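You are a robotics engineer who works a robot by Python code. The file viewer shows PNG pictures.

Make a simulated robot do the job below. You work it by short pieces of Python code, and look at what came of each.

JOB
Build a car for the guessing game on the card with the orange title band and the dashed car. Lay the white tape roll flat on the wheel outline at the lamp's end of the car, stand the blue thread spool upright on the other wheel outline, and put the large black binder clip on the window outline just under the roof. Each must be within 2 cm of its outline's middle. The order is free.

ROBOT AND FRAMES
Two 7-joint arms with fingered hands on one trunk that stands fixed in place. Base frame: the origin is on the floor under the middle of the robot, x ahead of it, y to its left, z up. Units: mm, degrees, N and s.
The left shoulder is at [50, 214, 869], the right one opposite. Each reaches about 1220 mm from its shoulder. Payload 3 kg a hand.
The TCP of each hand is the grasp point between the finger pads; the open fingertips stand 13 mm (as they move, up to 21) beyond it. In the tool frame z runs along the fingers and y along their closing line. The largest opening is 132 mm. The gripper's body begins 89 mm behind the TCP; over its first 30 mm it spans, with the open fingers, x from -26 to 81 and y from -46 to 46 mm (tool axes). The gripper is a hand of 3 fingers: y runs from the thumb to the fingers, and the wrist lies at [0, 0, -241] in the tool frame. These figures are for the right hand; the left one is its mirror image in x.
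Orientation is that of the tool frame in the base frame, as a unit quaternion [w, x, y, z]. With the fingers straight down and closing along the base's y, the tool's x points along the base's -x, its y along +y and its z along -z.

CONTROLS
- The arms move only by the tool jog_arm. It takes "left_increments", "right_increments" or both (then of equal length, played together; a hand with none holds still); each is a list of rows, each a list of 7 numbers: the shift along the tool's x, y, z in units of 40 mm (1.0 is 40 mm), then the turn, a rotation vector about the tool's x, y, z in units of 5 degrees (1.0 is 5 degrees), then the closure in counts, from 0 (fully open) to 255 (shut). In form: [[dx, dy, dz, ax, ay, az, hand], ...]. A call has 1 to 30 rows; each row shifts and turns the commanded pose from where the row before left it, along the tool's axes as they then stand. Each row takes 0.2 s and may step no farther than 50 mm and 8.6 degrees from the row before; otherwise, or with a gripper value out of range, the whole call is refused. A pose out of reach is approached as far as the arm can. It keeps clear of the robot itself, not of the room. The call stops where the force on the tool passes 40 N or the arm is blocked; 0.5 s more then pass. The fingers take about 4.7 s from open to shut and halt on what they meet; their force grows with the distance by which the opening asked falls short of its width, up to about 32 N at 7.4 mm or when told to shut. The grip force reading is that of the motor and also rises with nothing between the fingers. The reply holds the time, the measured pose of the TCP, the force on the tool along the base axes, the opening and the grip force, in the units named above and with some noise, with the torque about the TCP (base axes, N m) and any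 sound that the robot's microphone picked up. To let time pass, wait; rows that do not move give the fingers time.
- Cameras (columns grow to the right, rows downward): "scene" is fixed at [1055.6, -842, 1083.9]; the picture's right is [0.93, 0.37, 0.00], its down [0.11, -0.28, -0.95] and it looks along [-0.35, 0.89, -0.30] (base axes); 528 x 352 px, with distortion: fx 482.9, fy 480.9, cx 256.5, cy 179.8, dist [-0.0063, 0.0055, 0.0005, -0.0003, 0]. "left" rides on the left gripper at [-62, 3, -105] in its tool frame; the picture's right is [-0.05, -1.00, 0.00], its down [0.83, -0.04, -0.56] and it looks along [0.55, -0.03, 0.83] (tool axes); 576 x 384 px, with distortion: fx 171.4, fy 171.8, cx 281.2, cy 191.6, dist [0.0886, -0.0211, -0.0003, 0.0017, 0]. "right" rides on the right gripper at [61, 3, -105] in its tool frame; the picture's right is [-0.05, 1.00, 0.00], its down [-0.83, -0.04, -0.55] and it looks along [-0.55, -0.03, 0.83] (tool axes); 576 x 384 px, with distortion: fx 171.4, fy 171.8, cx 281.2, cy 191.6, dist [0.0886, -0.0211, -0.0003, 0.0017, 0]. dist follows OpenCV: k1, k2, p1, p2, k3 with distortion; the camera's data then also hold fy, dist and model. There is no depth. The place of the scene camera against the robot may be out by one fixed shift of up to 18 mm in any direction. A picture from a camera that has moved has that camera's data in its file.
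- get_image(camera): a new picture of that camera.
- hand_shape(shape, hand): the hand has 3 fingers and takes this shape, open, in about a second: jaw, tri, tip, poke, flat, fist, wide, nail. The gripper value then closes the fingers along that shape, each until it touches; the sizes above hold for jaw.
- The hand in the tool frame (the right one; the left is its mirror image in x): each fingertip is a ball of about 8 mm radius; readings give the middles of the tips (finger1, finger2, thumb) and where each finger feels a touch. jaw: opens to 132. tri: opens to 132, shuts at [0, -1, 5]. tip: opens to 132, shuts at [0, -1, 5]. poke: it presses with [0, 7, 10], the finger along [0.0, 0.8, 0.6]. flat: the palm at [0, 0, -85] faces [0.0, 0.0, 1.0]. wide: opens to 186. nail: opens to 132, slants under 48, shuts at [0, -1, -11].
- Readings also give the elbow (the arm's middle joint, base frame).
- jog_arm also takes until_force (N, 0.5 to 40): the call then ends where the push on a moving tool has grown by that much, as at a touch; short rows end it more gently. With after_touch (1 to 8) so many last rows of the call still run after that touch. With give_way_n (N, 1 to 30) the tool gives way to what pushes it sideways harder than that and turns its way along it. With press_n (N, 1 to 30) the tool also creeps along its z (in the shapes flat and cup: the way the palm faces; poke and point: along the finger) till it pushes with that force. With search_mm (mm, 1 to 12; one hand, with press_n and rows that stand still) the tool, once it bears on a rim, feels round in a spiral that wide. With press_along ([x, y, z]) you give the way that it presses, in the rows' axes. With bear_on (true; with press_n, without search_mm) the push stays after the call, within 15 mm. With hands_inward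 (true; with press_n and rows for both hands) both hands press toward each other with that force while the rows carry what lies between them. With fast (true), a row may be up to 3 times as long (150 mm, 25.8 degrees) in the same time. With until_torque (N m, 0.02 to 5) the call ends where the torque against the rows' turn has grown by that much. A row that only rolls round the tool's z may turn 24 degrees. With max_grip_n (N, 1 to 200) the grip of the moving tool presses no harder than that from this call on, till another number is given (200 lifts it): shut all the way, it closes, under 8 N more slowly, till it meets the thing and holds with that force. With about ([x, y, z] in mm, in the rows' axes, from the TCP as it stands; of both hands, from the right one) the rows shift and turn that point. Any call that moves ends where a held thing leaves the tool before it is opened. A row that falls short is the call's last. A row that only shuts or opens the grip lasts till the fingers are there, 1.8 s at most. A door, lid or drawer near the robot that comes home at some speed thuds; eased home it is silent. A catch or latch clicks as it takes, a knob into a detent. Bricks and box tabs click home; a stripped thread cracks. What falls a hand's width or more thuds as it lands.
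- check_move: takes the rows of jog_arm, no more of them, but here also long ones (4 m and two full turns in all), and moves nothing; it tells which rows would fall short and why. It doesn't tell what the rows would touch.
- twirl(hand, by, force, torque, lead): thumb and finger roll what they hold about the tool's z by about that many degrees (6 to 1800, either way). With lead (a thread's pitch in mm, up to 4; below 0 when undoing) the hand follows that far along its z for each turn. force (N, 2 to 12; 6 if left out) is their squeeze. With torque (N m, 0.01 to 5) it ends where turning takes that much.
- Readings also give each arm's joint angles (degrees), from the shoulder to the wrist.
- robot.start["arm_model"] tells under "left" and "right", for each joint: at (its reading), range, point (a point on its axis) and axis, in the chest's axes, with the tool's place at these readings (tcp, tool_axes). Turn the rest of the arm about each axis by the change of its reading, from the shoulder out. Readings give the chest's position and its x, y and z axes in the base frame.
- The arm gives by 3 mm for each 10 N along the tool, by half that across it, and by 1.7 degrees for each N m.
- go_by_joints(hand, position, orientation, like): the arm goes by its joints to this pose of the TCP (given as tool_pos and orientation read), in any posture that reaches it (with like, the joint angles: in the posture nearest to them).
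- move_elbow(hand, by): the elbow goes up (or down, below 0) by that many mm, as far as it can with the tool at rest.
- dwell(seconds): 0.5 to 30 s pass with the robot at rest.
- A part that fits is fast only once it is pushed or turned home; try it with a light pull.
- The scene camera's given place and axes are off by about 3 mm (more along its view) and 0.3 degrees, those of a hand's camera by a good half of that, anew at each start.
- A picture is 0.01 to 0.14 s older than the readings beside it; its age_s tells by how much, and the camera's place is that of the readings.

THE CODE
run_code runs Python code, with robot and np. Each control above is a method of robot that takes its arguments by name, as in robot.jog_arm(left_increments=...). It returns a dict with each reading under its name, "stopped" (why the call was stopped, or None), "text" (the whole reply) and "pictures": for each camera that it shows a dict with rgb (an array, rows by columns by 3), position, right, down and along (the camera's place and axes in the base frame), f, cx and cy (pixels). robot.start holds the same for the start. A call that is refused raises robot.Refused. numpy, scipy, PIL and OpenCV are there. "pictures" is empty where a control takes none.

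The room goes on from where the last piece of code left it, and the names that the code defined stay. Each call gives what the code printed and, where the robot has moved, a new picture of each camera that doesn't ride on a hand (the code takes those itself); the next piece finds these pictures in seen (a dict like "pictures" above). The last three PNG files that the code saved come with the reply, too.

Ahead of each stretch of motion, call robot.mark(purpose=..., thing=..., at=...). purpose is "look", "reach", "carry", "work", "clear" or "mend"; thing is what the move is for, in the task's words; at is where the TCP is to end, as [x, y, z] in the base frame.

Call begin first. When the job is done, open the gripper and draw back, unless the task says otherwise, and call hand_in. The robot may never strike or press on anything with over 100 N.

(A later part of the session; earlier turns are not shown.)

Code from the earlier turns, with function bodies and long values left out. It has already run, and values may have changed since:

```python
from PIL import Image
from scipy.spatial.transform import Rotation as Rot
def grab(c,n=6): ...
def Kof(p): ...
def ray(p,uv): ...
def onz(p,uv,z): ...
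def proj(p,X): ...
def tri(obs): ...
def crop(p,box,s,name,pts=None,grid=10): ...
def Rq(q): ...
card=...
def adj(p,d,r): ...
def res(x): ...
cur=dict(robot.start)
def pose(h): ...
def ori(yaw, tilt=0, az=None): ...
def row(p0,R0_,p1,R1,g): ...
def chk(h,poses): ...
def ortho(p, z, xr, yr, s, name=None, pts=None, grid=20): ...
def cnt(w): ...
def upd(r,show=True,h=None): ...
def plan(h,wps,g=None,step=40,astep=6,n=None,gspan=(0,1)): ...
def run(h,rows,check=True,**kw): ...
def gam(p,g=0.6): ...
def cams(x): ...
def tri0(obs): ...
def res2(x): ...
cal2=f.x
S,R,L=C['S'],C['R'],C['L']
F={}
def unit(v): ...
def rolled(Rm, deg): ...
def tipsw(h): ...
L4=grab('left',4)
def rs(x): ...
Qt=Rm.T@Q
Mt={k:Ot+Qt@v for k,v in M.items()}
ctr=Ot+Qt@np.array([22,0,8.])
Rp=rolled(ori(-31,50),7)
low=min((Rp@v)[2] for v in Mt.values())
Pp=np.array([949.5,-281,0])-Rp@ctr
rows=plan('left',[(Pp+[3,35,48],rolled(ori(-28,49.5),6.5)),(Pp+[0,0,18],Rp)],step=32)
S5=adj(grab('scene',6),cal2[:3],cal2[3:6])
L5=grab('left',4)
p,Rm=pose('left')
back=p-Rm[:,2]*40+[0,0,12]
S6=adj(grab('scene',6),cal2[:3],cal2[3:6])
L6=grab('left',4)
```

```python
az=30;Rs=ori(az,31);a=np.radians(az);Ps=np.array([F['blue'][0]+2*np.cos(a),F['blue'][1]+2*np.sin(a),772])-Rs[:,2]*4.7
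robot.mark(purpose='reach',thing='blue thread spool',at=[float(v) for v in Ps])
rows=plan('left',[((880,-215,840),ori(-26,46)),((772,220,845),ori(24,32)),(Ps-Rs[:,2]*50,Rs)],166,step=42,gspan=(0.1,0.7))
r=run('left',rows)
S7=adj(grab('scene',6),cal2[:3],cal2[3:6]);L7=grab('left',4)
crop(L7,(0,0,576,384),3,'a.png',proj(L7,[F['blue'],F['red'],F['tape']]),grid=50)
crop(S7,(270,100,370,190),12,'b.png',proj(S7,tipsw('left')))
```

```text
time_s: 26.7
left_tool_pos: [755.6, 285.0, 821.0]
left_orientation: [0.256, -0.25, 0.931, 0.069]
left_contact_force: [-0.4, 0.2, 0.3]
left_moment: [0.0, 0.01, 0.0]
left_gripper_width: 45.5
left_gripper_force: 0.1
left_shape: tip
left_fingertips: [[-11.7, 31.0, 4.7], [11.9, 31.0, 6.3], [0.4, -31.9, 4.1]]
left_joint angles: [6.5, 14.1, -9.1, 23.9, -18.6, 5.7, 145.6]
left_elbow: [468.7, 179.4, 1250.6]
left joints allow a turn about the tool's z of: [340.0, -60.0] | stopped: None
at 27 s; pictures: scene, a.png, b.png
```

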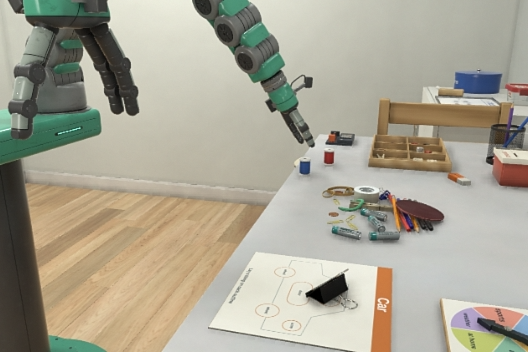

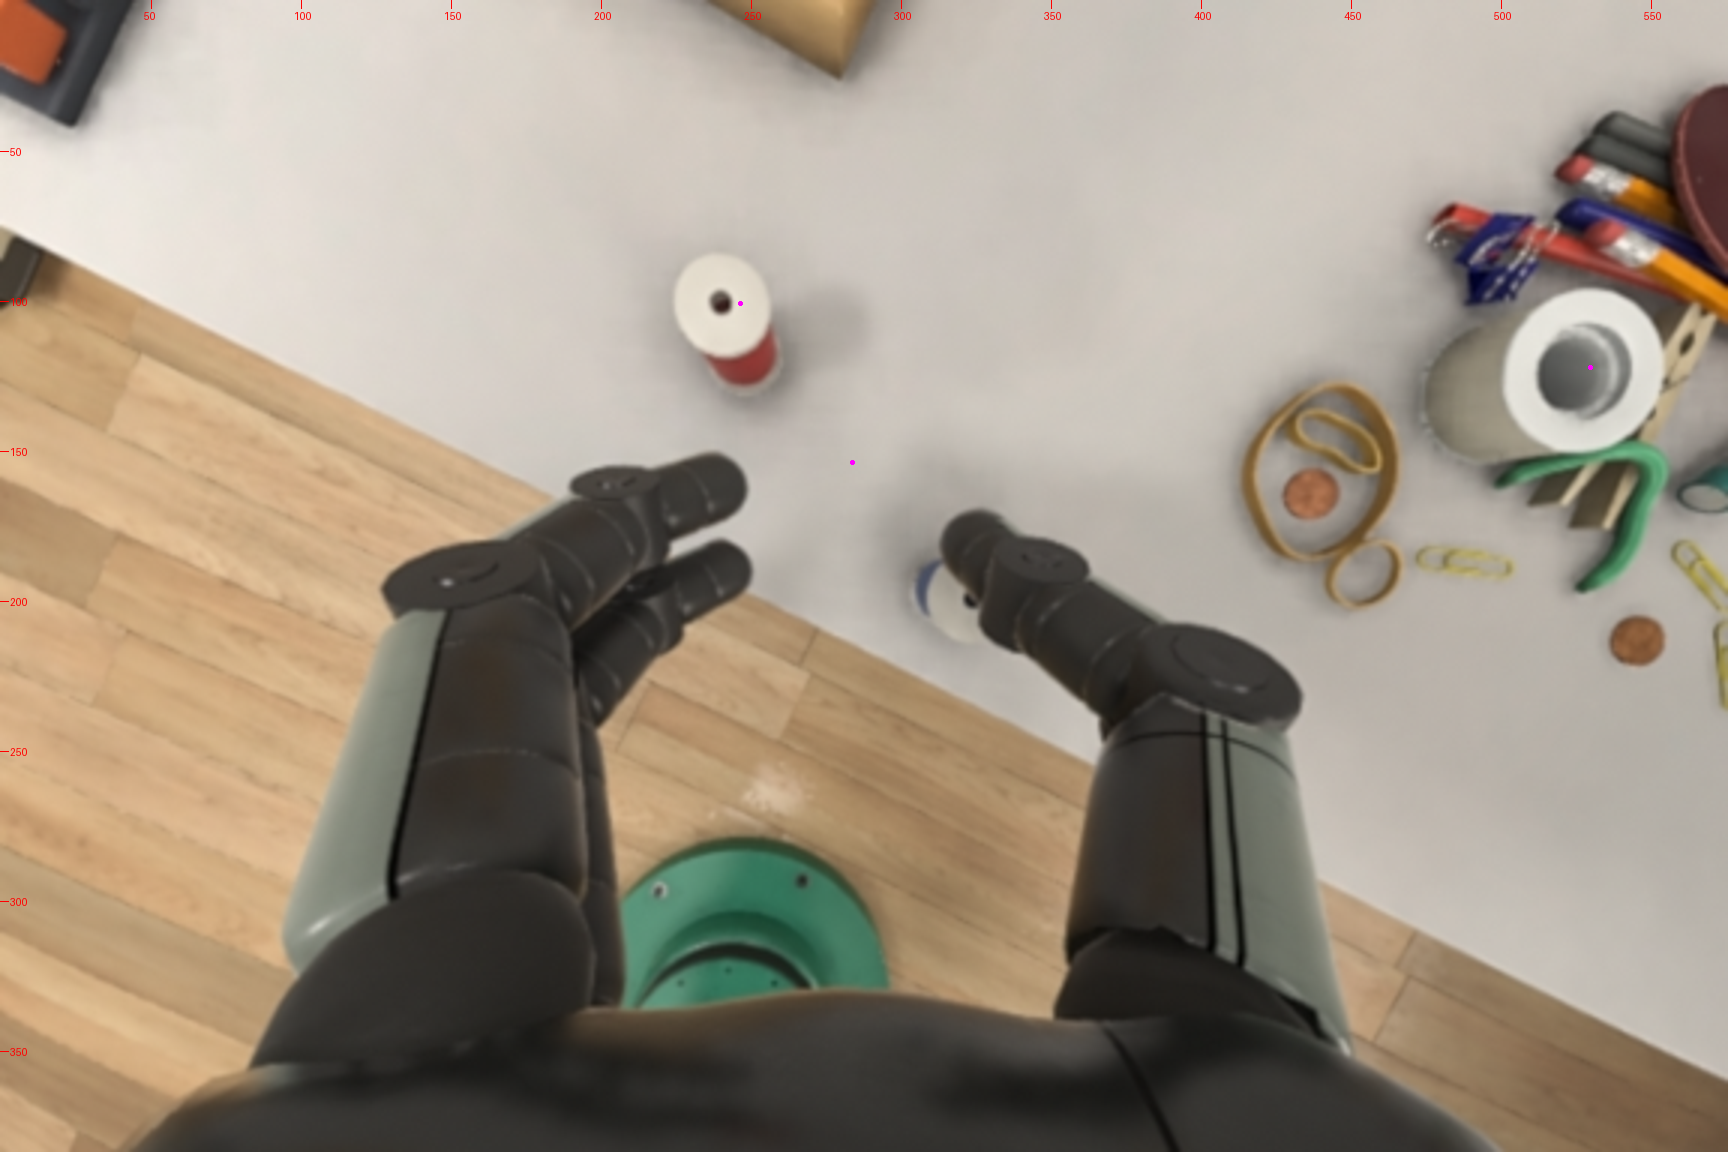

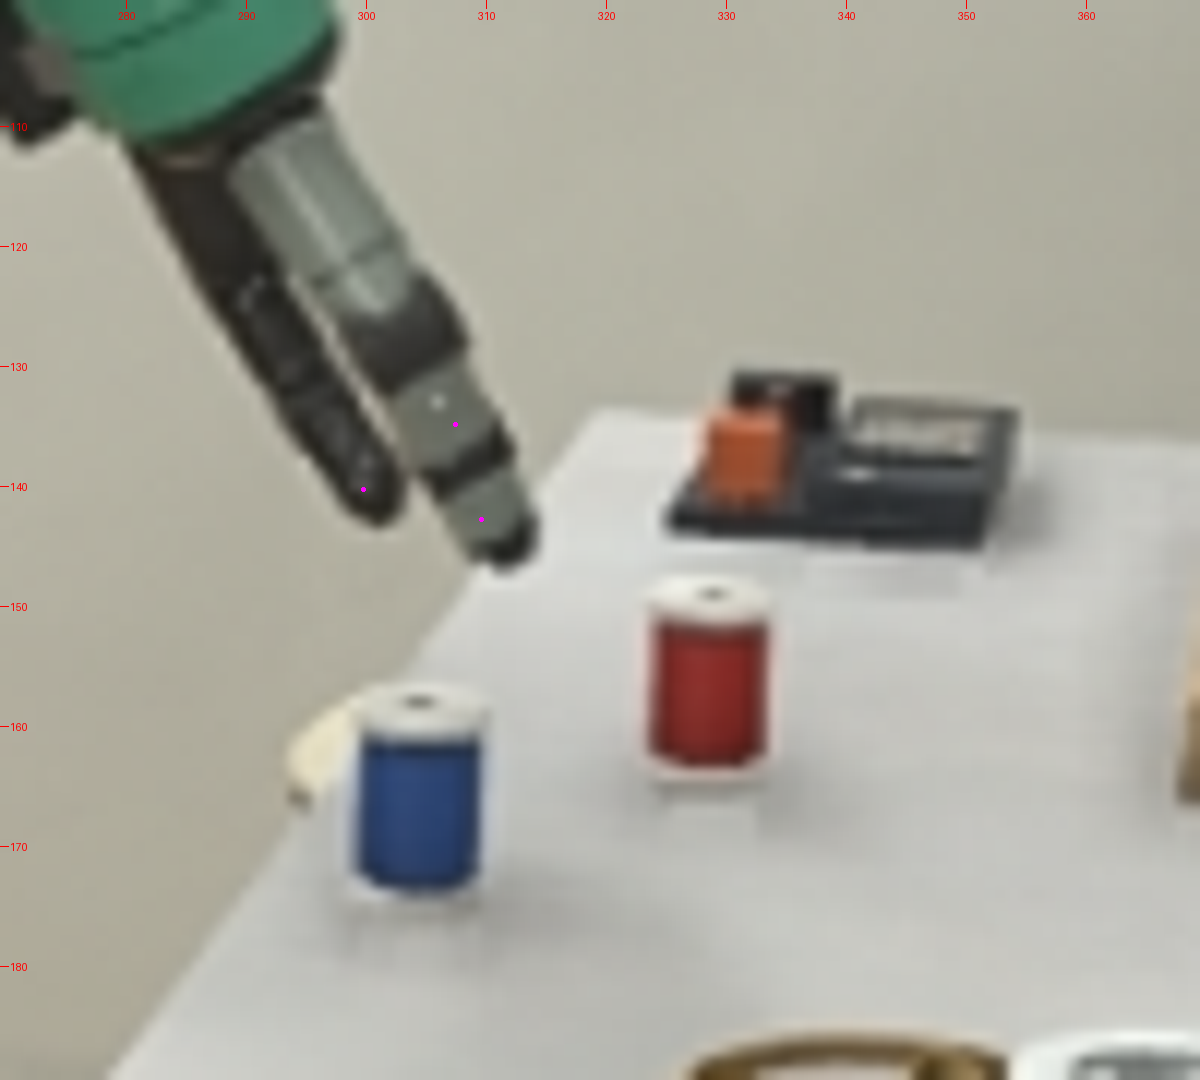

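```python
crop(L7,(290,170,350,225),16,'a.png',grid=5)
X,e=tri([(S7,(304.4,158)),(L7,(324.2,198.5))]);print(X,e);F['blue2']=X
print(tri([(S7,(328.8,149)),(L7,(239.8,100.2))]),tri([(S7,(366.2,189.3)),(L7,(527.6,123))]))
d=np.abs(S7['rgb'].astype(float)*S6['rgb'].mean()/S7['rgb'].mean()-S6['rgb']).max(2)
Image.fromarray(np.clip(d*4,0,255).astype(np.uint8)).resize((1584,1056)).save('b.png')
```

```text
[765.6 241.7 782.7] [array([-0., -0.]), array([ 0.1, -0.1])]
(array([798.5, 353.9, 781.7]), [array([-0.3,  0.1]), array([ 0.1, -0.9])]) (array([933.7, 112.6, 763.6]), [array([-0.4,  0.2]), array([ 0.9, -1. ])])
at 27 s; pictures: a.png, b.png
```

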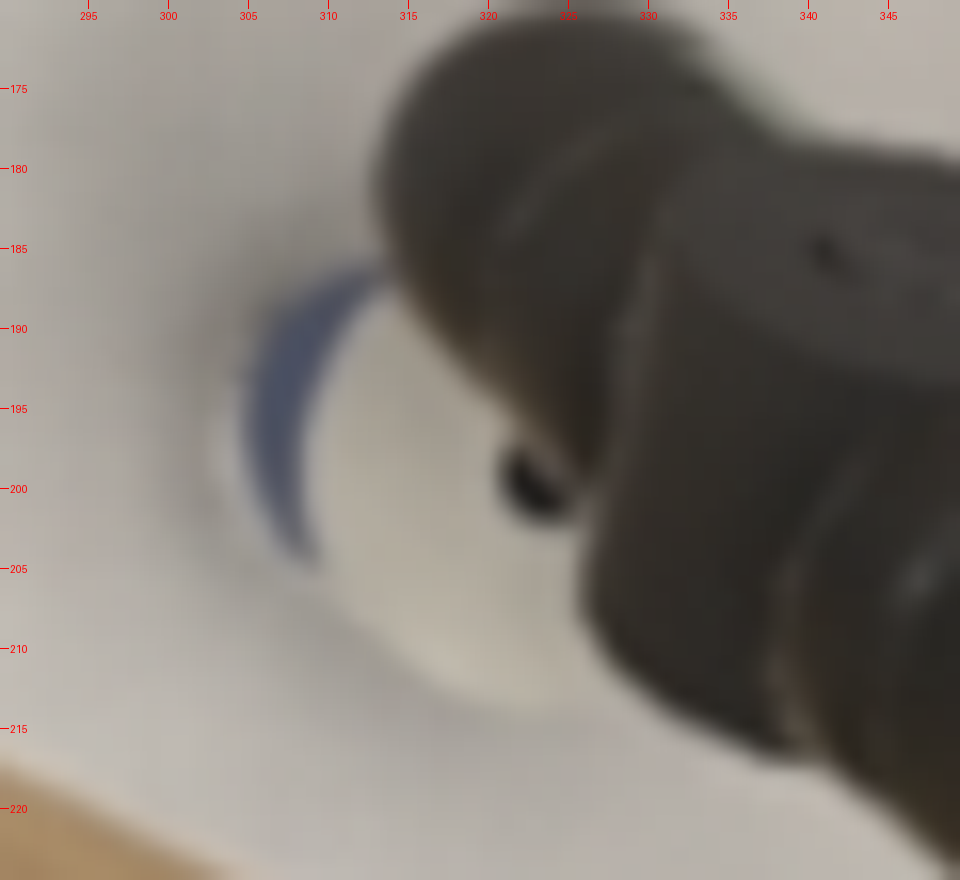

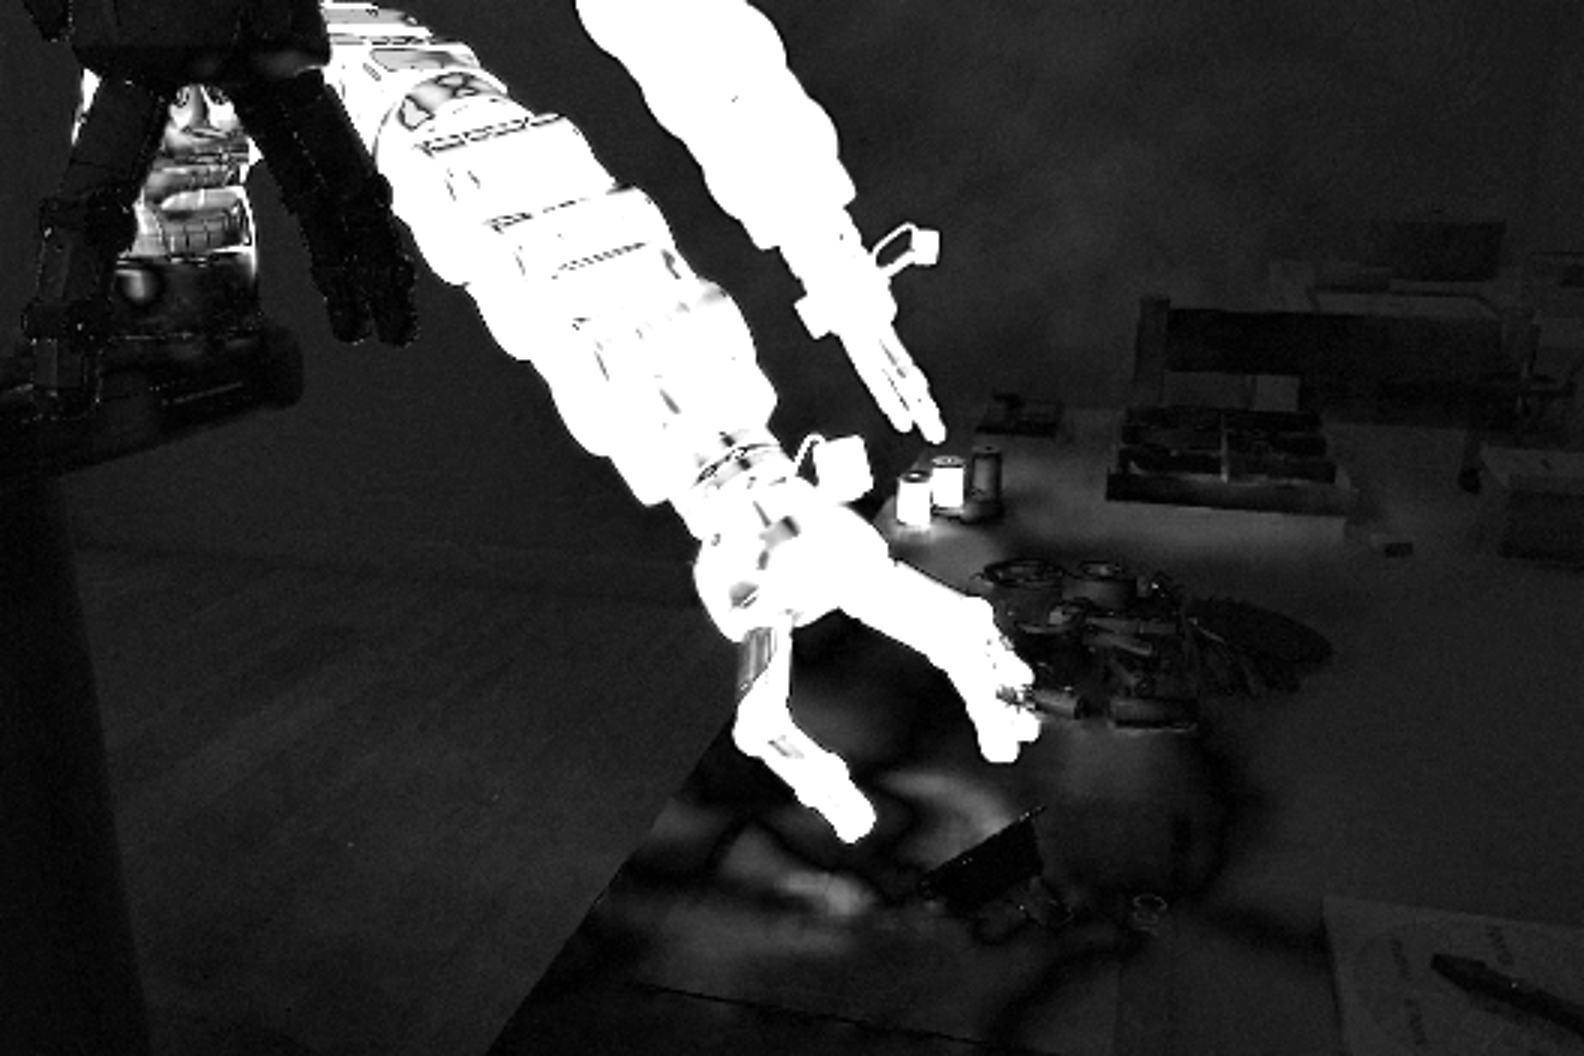

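```python
az=18;Rs=ori(az,31);a=np.radians(az);Ps=np.array([X[0]+2*np.cos(a),X[1]+2*np.sin(a),770.5])-Rs[:,2]*4.7
robot.mark(purpose='reach',thing='blue thread spool',at=[float(v) for v in Ps])
r=run('left',plan('left',[(Ps-Rs[:,2]*40,Rs)],n=5))
S8=adj(grab('scene',6),cal2[:3],cal2[3:6]);L8=grab('left',4)
crop(L8,(220,110,350,230),10,'a.png',np.r_[proj(L8,[X]),proj(L8,tipsw('left'))])
crop(S8,(260,105,360,195),12,'b.png',proj(S8,tipsw('left')));print(Ps,Ps-Rs[:,2]*40)
```

```text
time_s: 28.1
left_tool_pos: [748.0, 234.9, 806.8]
left_orientation: [0.265, -0.151, 0.951, 0.044]
left_contact_force: [0.1, 0.6, 0.1]
left_moment: [0.01, 0.0, 0.02]
left_gripper_width: 45.5
left_gripper_force: 0.1
left_shape: tip
left_fingertips: [[-11.7, 31.0, 4.7], [11.9, 31.0, 6.3], [0.4, -31.9, 4.1]]
left_joint angles: [2.4, 13.7, -7.9, 25.6, -20.8, 2.7, 138.8]
left_elbow: [463.3, 163.8, 1248.6]
left joints allow a turn about the tool's z of: [340.0, -90.0] | stopped: None
[765.19991054 241.57000305 774.52868631] [745.60669785 235.20378234 808.81537834]
at 28 s; pictures: scene, a.png, b.png
```

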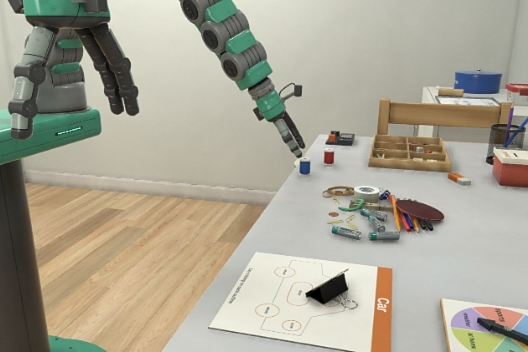

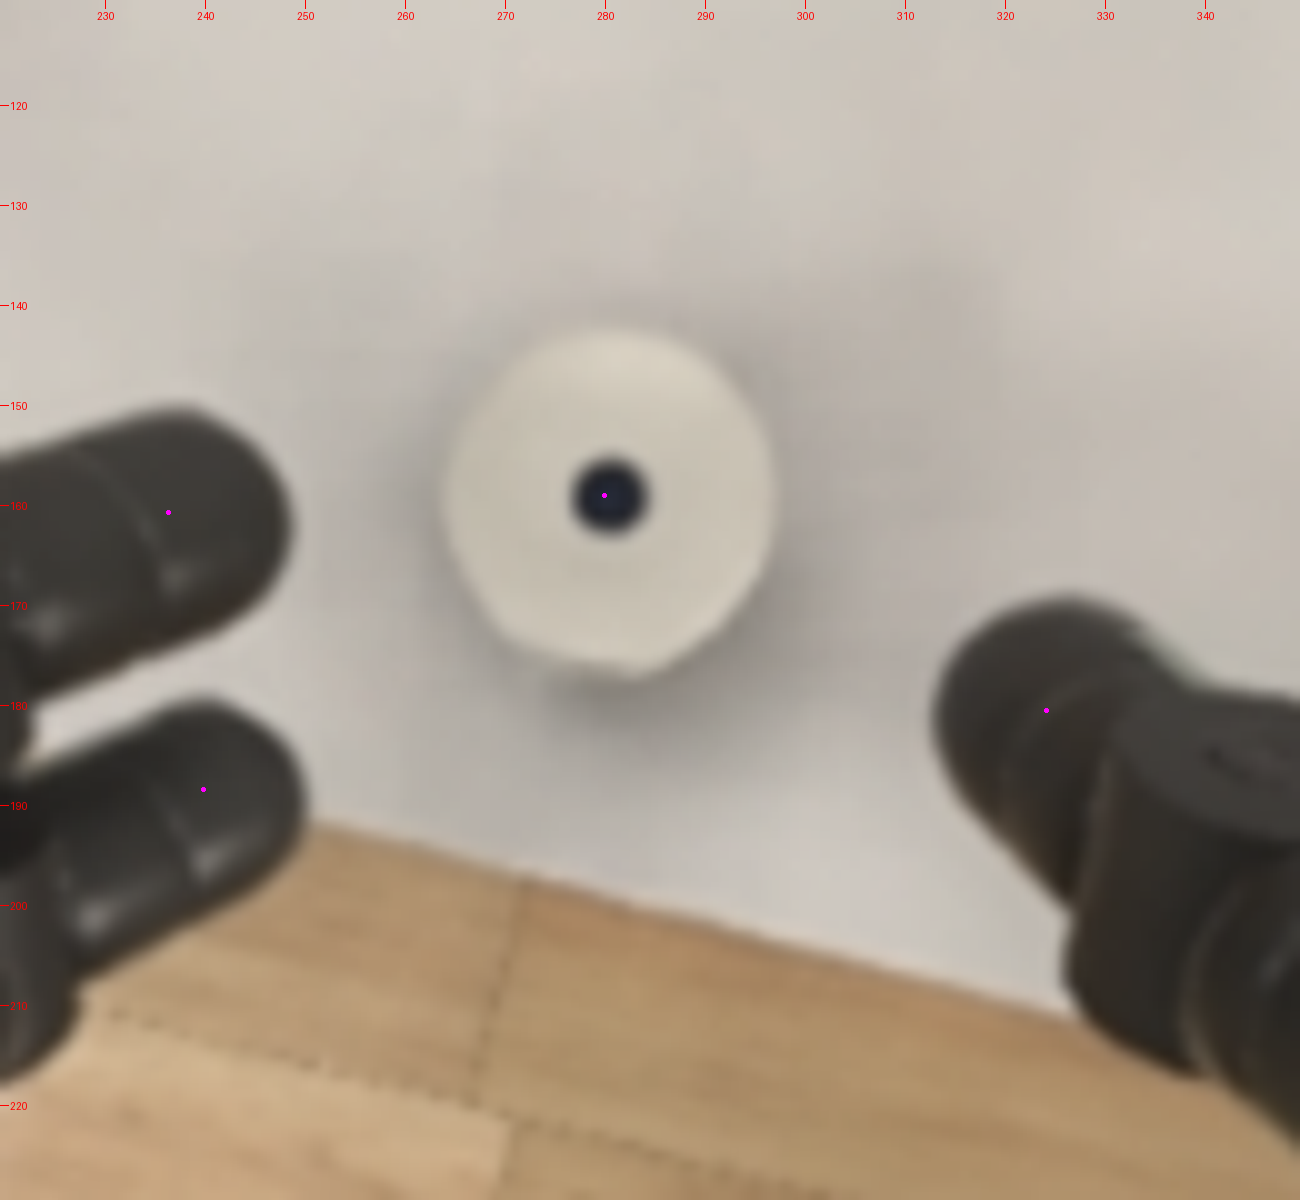

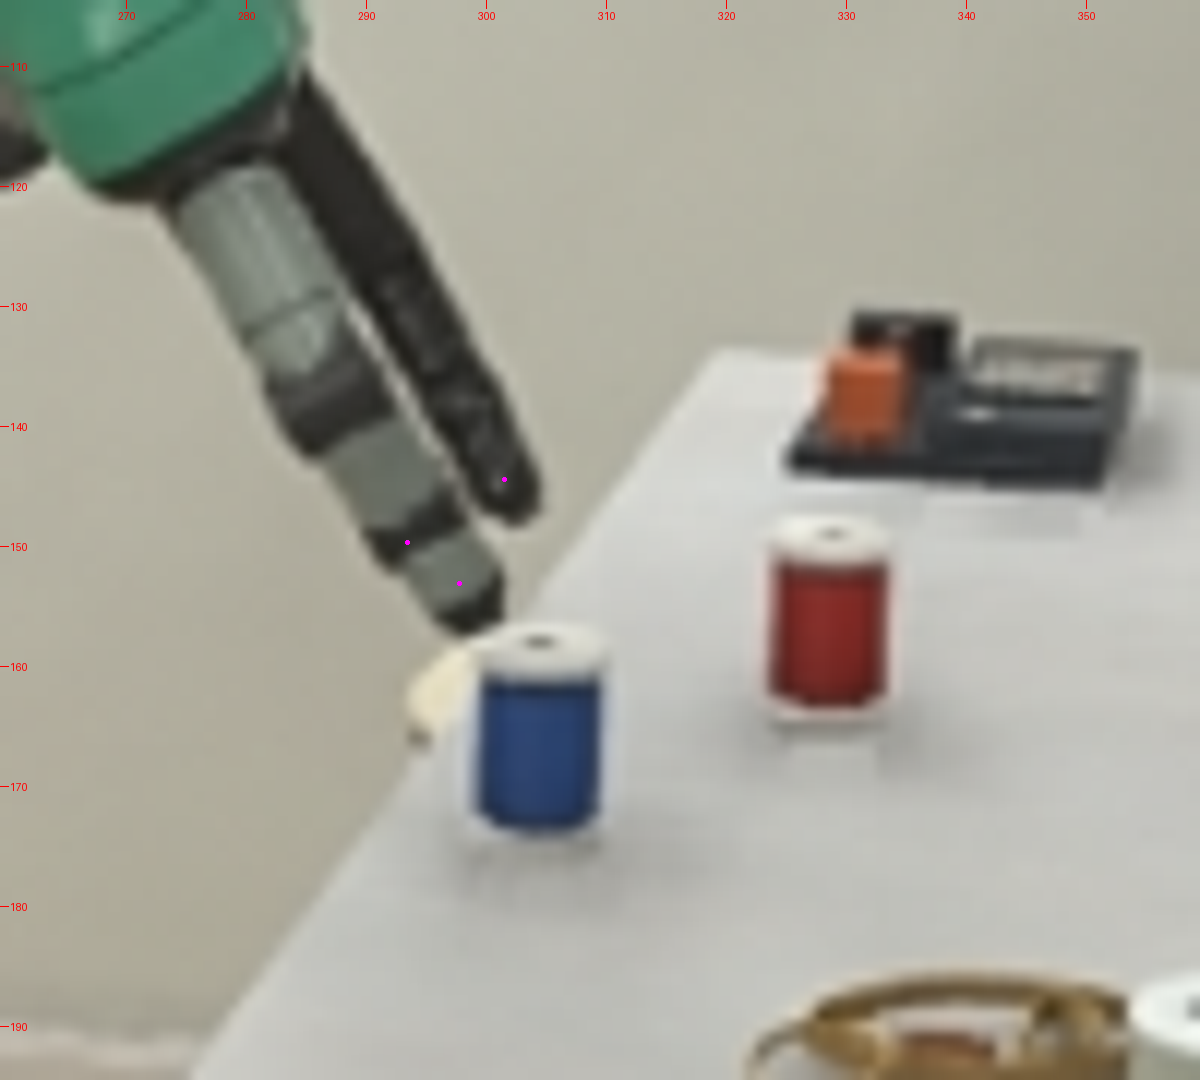

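```python
X=onz(L8,(280.5,159.1),782.3)
Ps=np.array([X[0]+2*np.cos(a),X[1]+2*np.sin(a),770.5])-Rs[:,2]*4.7-Rs[:,1]*0.5
r=run('left',plan('left',[(Ps,Rs)],n=5))
S8=adj(grab('scene',6),cal2[:3],cal2[3:6]);L8=grab('left',4)
crop(L8,(220,110,350,230),10,'a.png',np.r_[proj(L8,[X]),proj(L8,tipsw('left'))])
crop(S8,(260,105,360,195),12,'b.png',proj(S8,tipsw('left')));print(Ps,tipsw('left'))
```

```text
time_s: 29.5
left_tool_pos: [765.5, 238.4, 774.7]
left_orientation: [0.265, -0.152, 0.952, 0.04]
left_contact_force: [0.2, -0.3, -0.1]
left_moment: [-0.02, 0.0, 0.01]
left_gripper_width: 45.5
left_gripper_force: 0.1
left_shape: tip
left_fingertips: [[-11.7, 31.0, 4.7], [11.9, 31.0, 6.3], [0.4, -31.9, 4.1]]
left_joint angles: [4.4, 15.4, -8.7, 24.6, -20.0, 2.3, 138.6]
left_elbow: [482.8, 172.0, 1222.0]
left joints allow a turn about the tool's z of: [350.0, -90.0] | stopped: None
[765.53199843 240.60972049 774.52868631] [[767.71323059 271.74008428 776.57627046]
 [749.29980434 265.6686136  763.02625283]
 [777.08711828 208.60878387 771.12199338]]
at 30 s; pictures: scene, a.png, b.png
```

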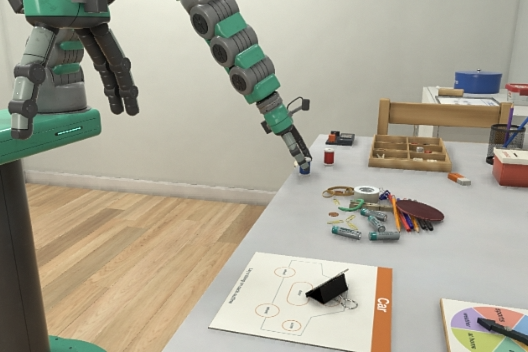

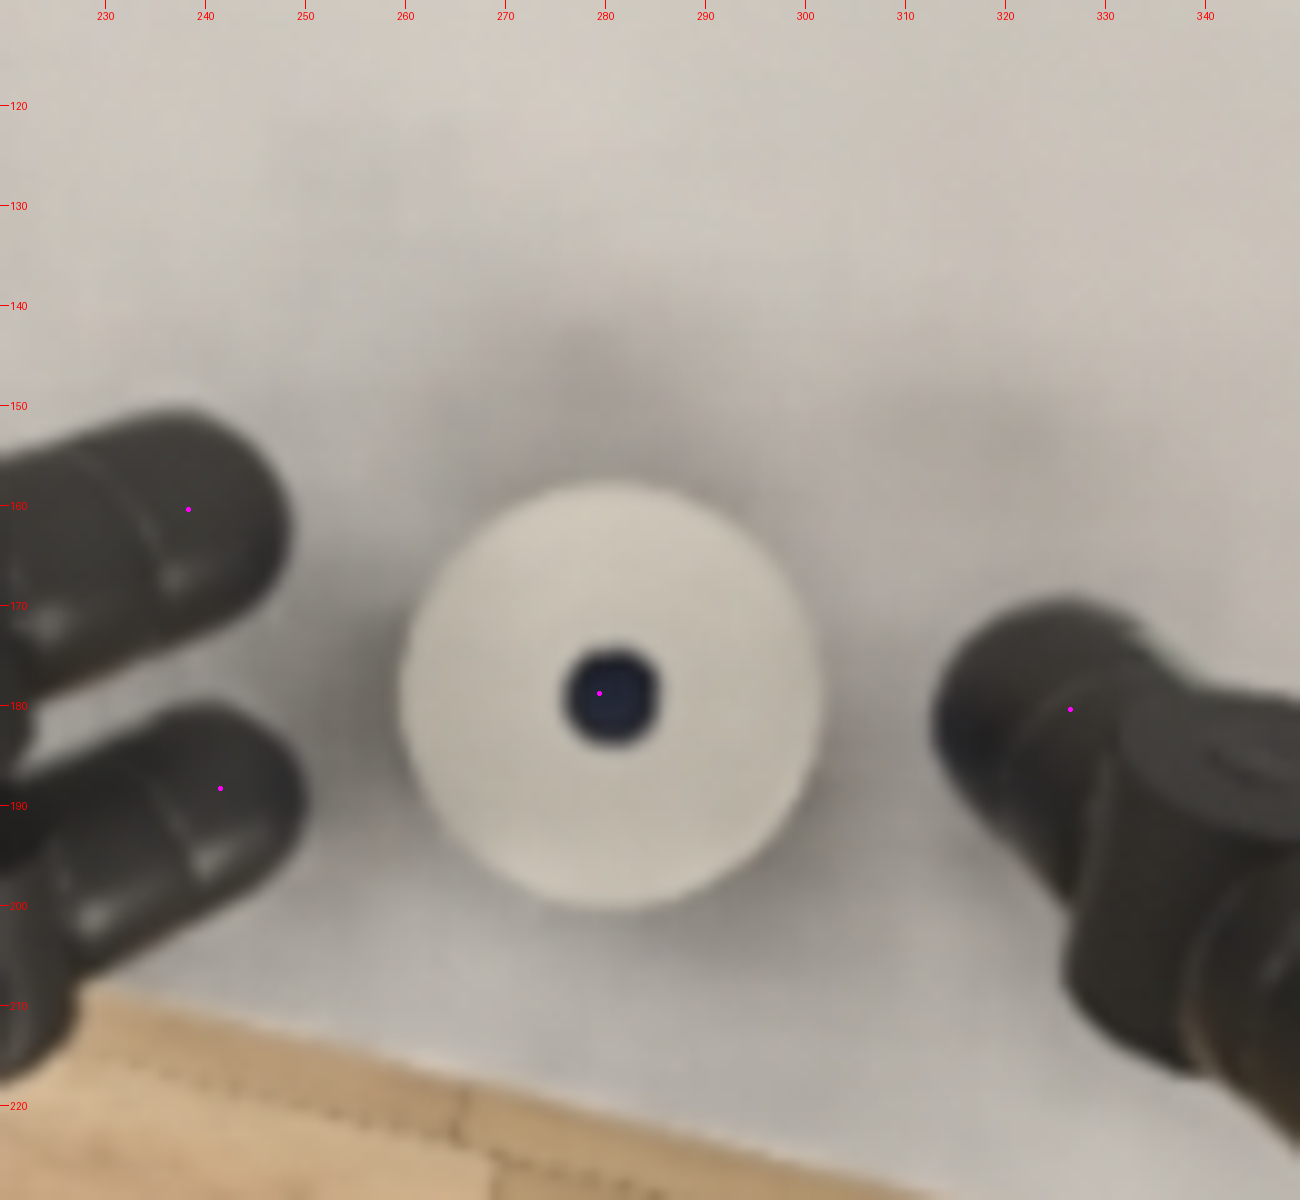

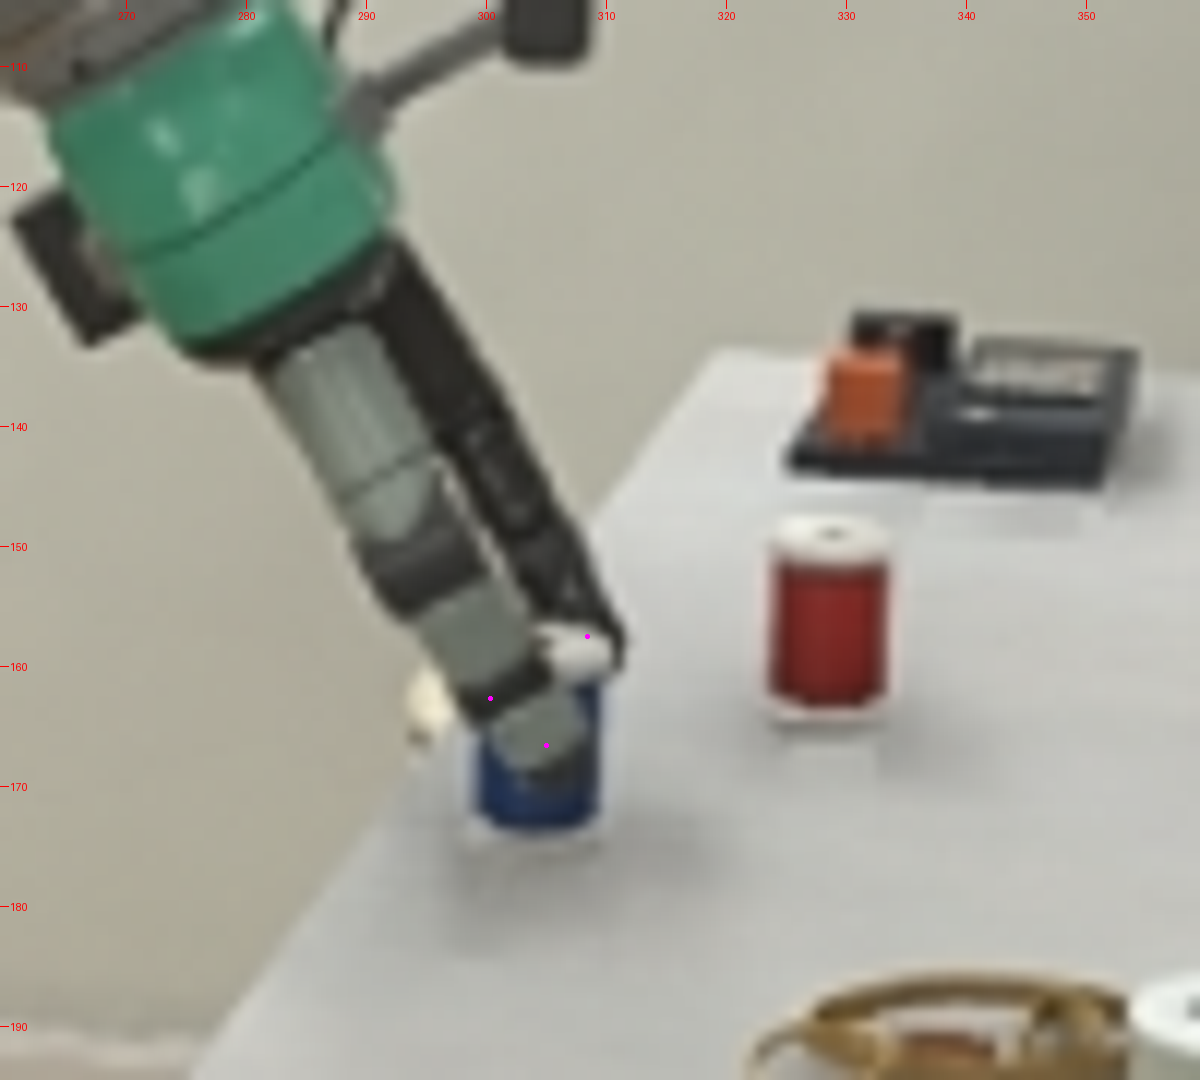

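```python
r=run('left',[[0,0,0,0,0,0,g] for g in (180,192,255,255,255)],max_grip_n=6)
S8=adj(grab('scene',6),cal2[:3],cal2[3:6]);L8=grab('left',4)
crop(L8,(220,110,350,230),10,'a.png',np.r_[proj(L8,[X]),proj(L8,tipsw('left'))])
crop(S8,(260,105,360,195),12,'b.png',proj(S8,tipsw('left')))
TC=np.array([933.5,112.5,764])
pts=[]
for az,t in [(25,30),(30,31),(35,32),(35,33),(40,34)]:
    Rt=rolled(ori(az,t),-2);Pt=np.array([TC[0],TC[1],757.5])-Rt[:,2]*4.7
    Rw=rolled(ori(-5,t),-2)
    print(az,t,chk('right',[(Pt-Rt[:,2]*50,Rt),(Pt+[3,1,0],Rt),(Pt+[0,0,60],Rt),((882,-344,820),Rw),((882,-344,760),Rw)])['text'].split('\n')[0])
    T=Pt+np.array([[12,40,5],[-12,40,5],[0,-41,4]])@Rt.T;print(T.round(1).tolist());pts+=list(T)
ortho(L4,750,(870,1020),(40,190),7,'c.png',pts)
```

```text
time_s: 33.2
left_tool_pos: [765.3, 238.5, 774.5]
left_orientation: [0.265, -0.152, 0.952, 0.04]
left_contact_force: [0.1, 0.0, 0.1]
left_mean force: [0.09, -0.07, 0.1]
left_moment: [-0.04, -0.01, 0.01]
left_gripper_width: 13.9
left_gripper_force: 4.6
left_shape: tip
left_fingertips: [[-11.9, 16.9, 5.2], [12.5, 7.5, 5.1], [-0.8, -18.2, 4.8]]
left_touch: [[-10.6, 10.6, -0.1], [7.2, 3.1, 7.3], [-0.7, -10.2, 2.0]]
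left_joint angles: [4.5, 15.4, -8.8, 24.6, -19.9, 2.3, 138.7]
left_elbow: [482.8, 172.0, 1222.0]
left joints allow a turn about the tool's z of: [350.0, -90.0] | stopped: None
25 30 every row is in reach
[[907.4, 144.2, 749.8], [926.1, 153.4, 761.8], [950.5, 75.2, 759.5]]
30 31 every row is in reach
[[904.9, 141.9, 749.7], [922.5, 152.5, 762.0], [953.7, 76.9, 759.5]]
35 32 every row is in reach
[[902.5, 139.3, 749.5], [918.9, 151.3, 762.2], [956.7, 78.7, 759.5]]
35 33 every row is in reach
[[902.6, 139.4, 749.3], [918.8, 151.3, 762.4], [956.7, 78.7, 759.5]]
40 34 every row is in reach
[[900.5, 136.7, 749.1], [915.4, 149.8, 762.6], [959.5, 80.9, 759.5]]
at 33 s; pictures: scene, a.png, b.png, c.png
```

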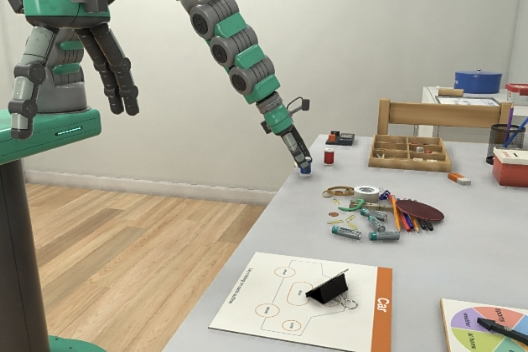

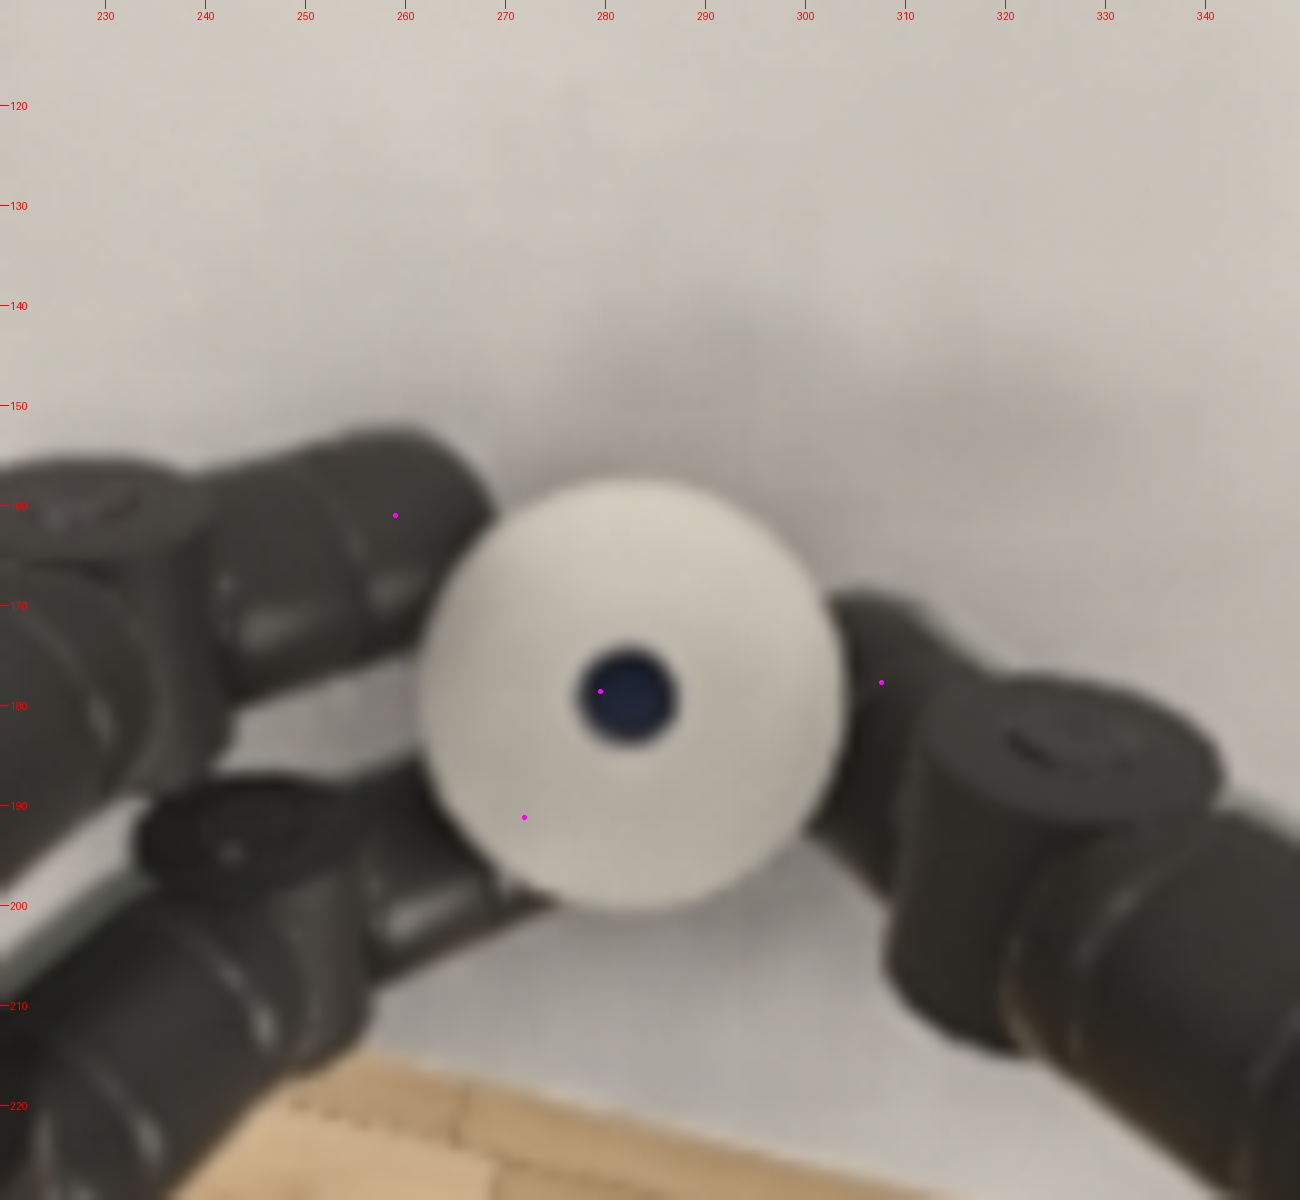

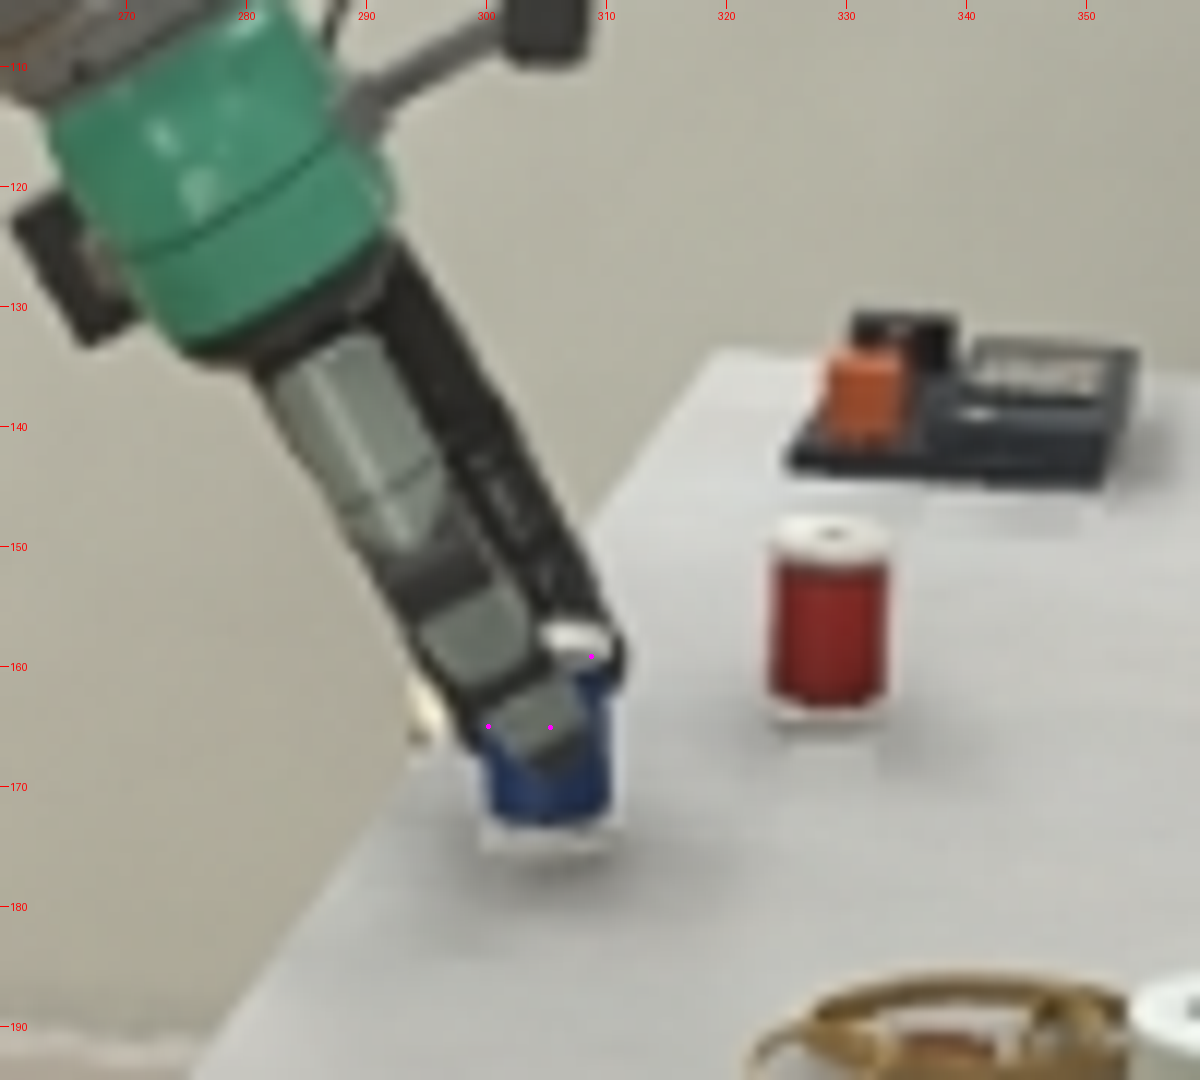

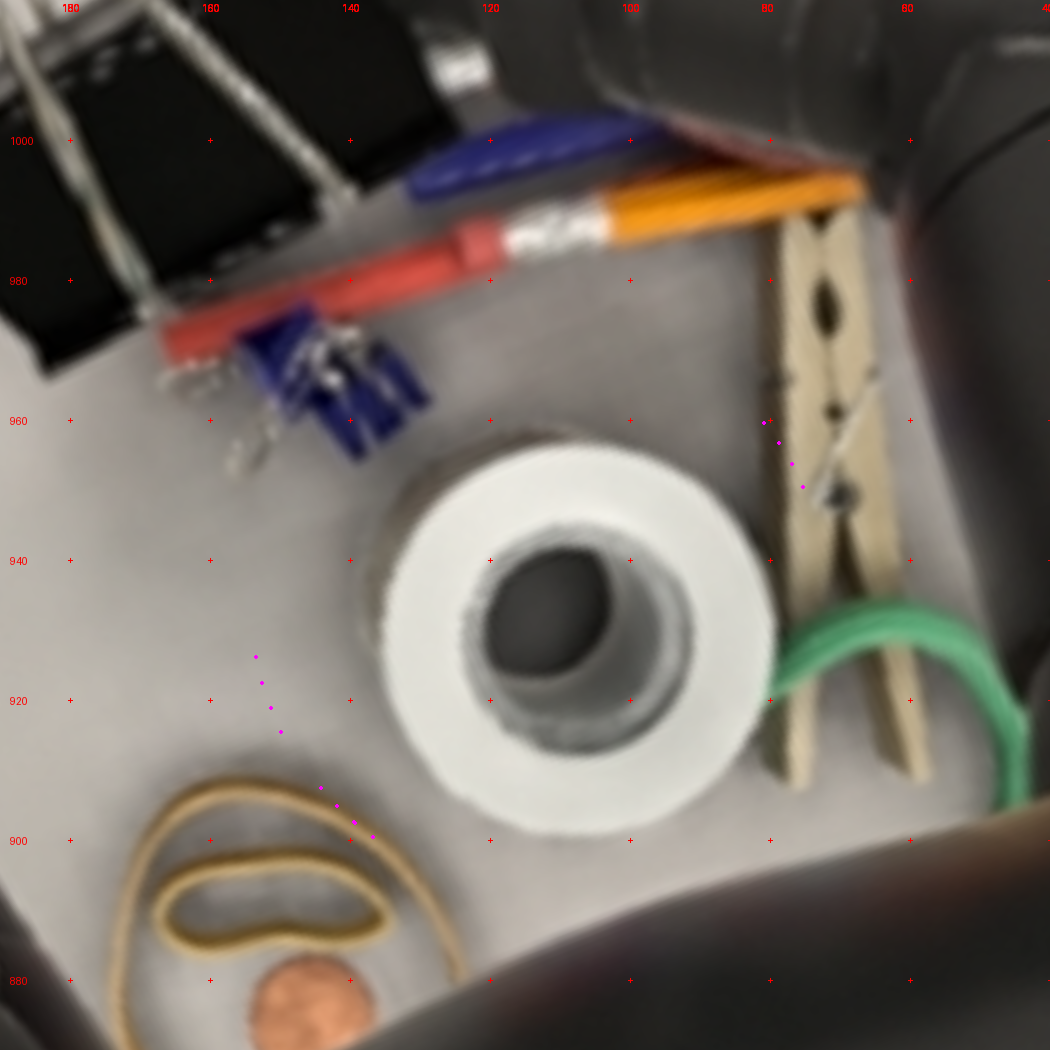

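```python
S9=adj(grab('scene',16),cal2[:3],cal2[3:6]);L9=grab('left',10);R9=grab('right',6)
crop(S9,(285,145,325,185),24,'a.png',grid=5);crop(S7,(285,145,325,185),24,'b.png',grid=5)
A=Image.new('RGB',(1920,960));A.paste(Image.open('a.png'),(0,0));A.paste(Image.open('b.png'),(960,0));A.save('a.png')
crop(gam(L9,.45),(240,145,330,220),14,'b.png')
```

```text
at 33 s; pictures: a.png, b.png
```

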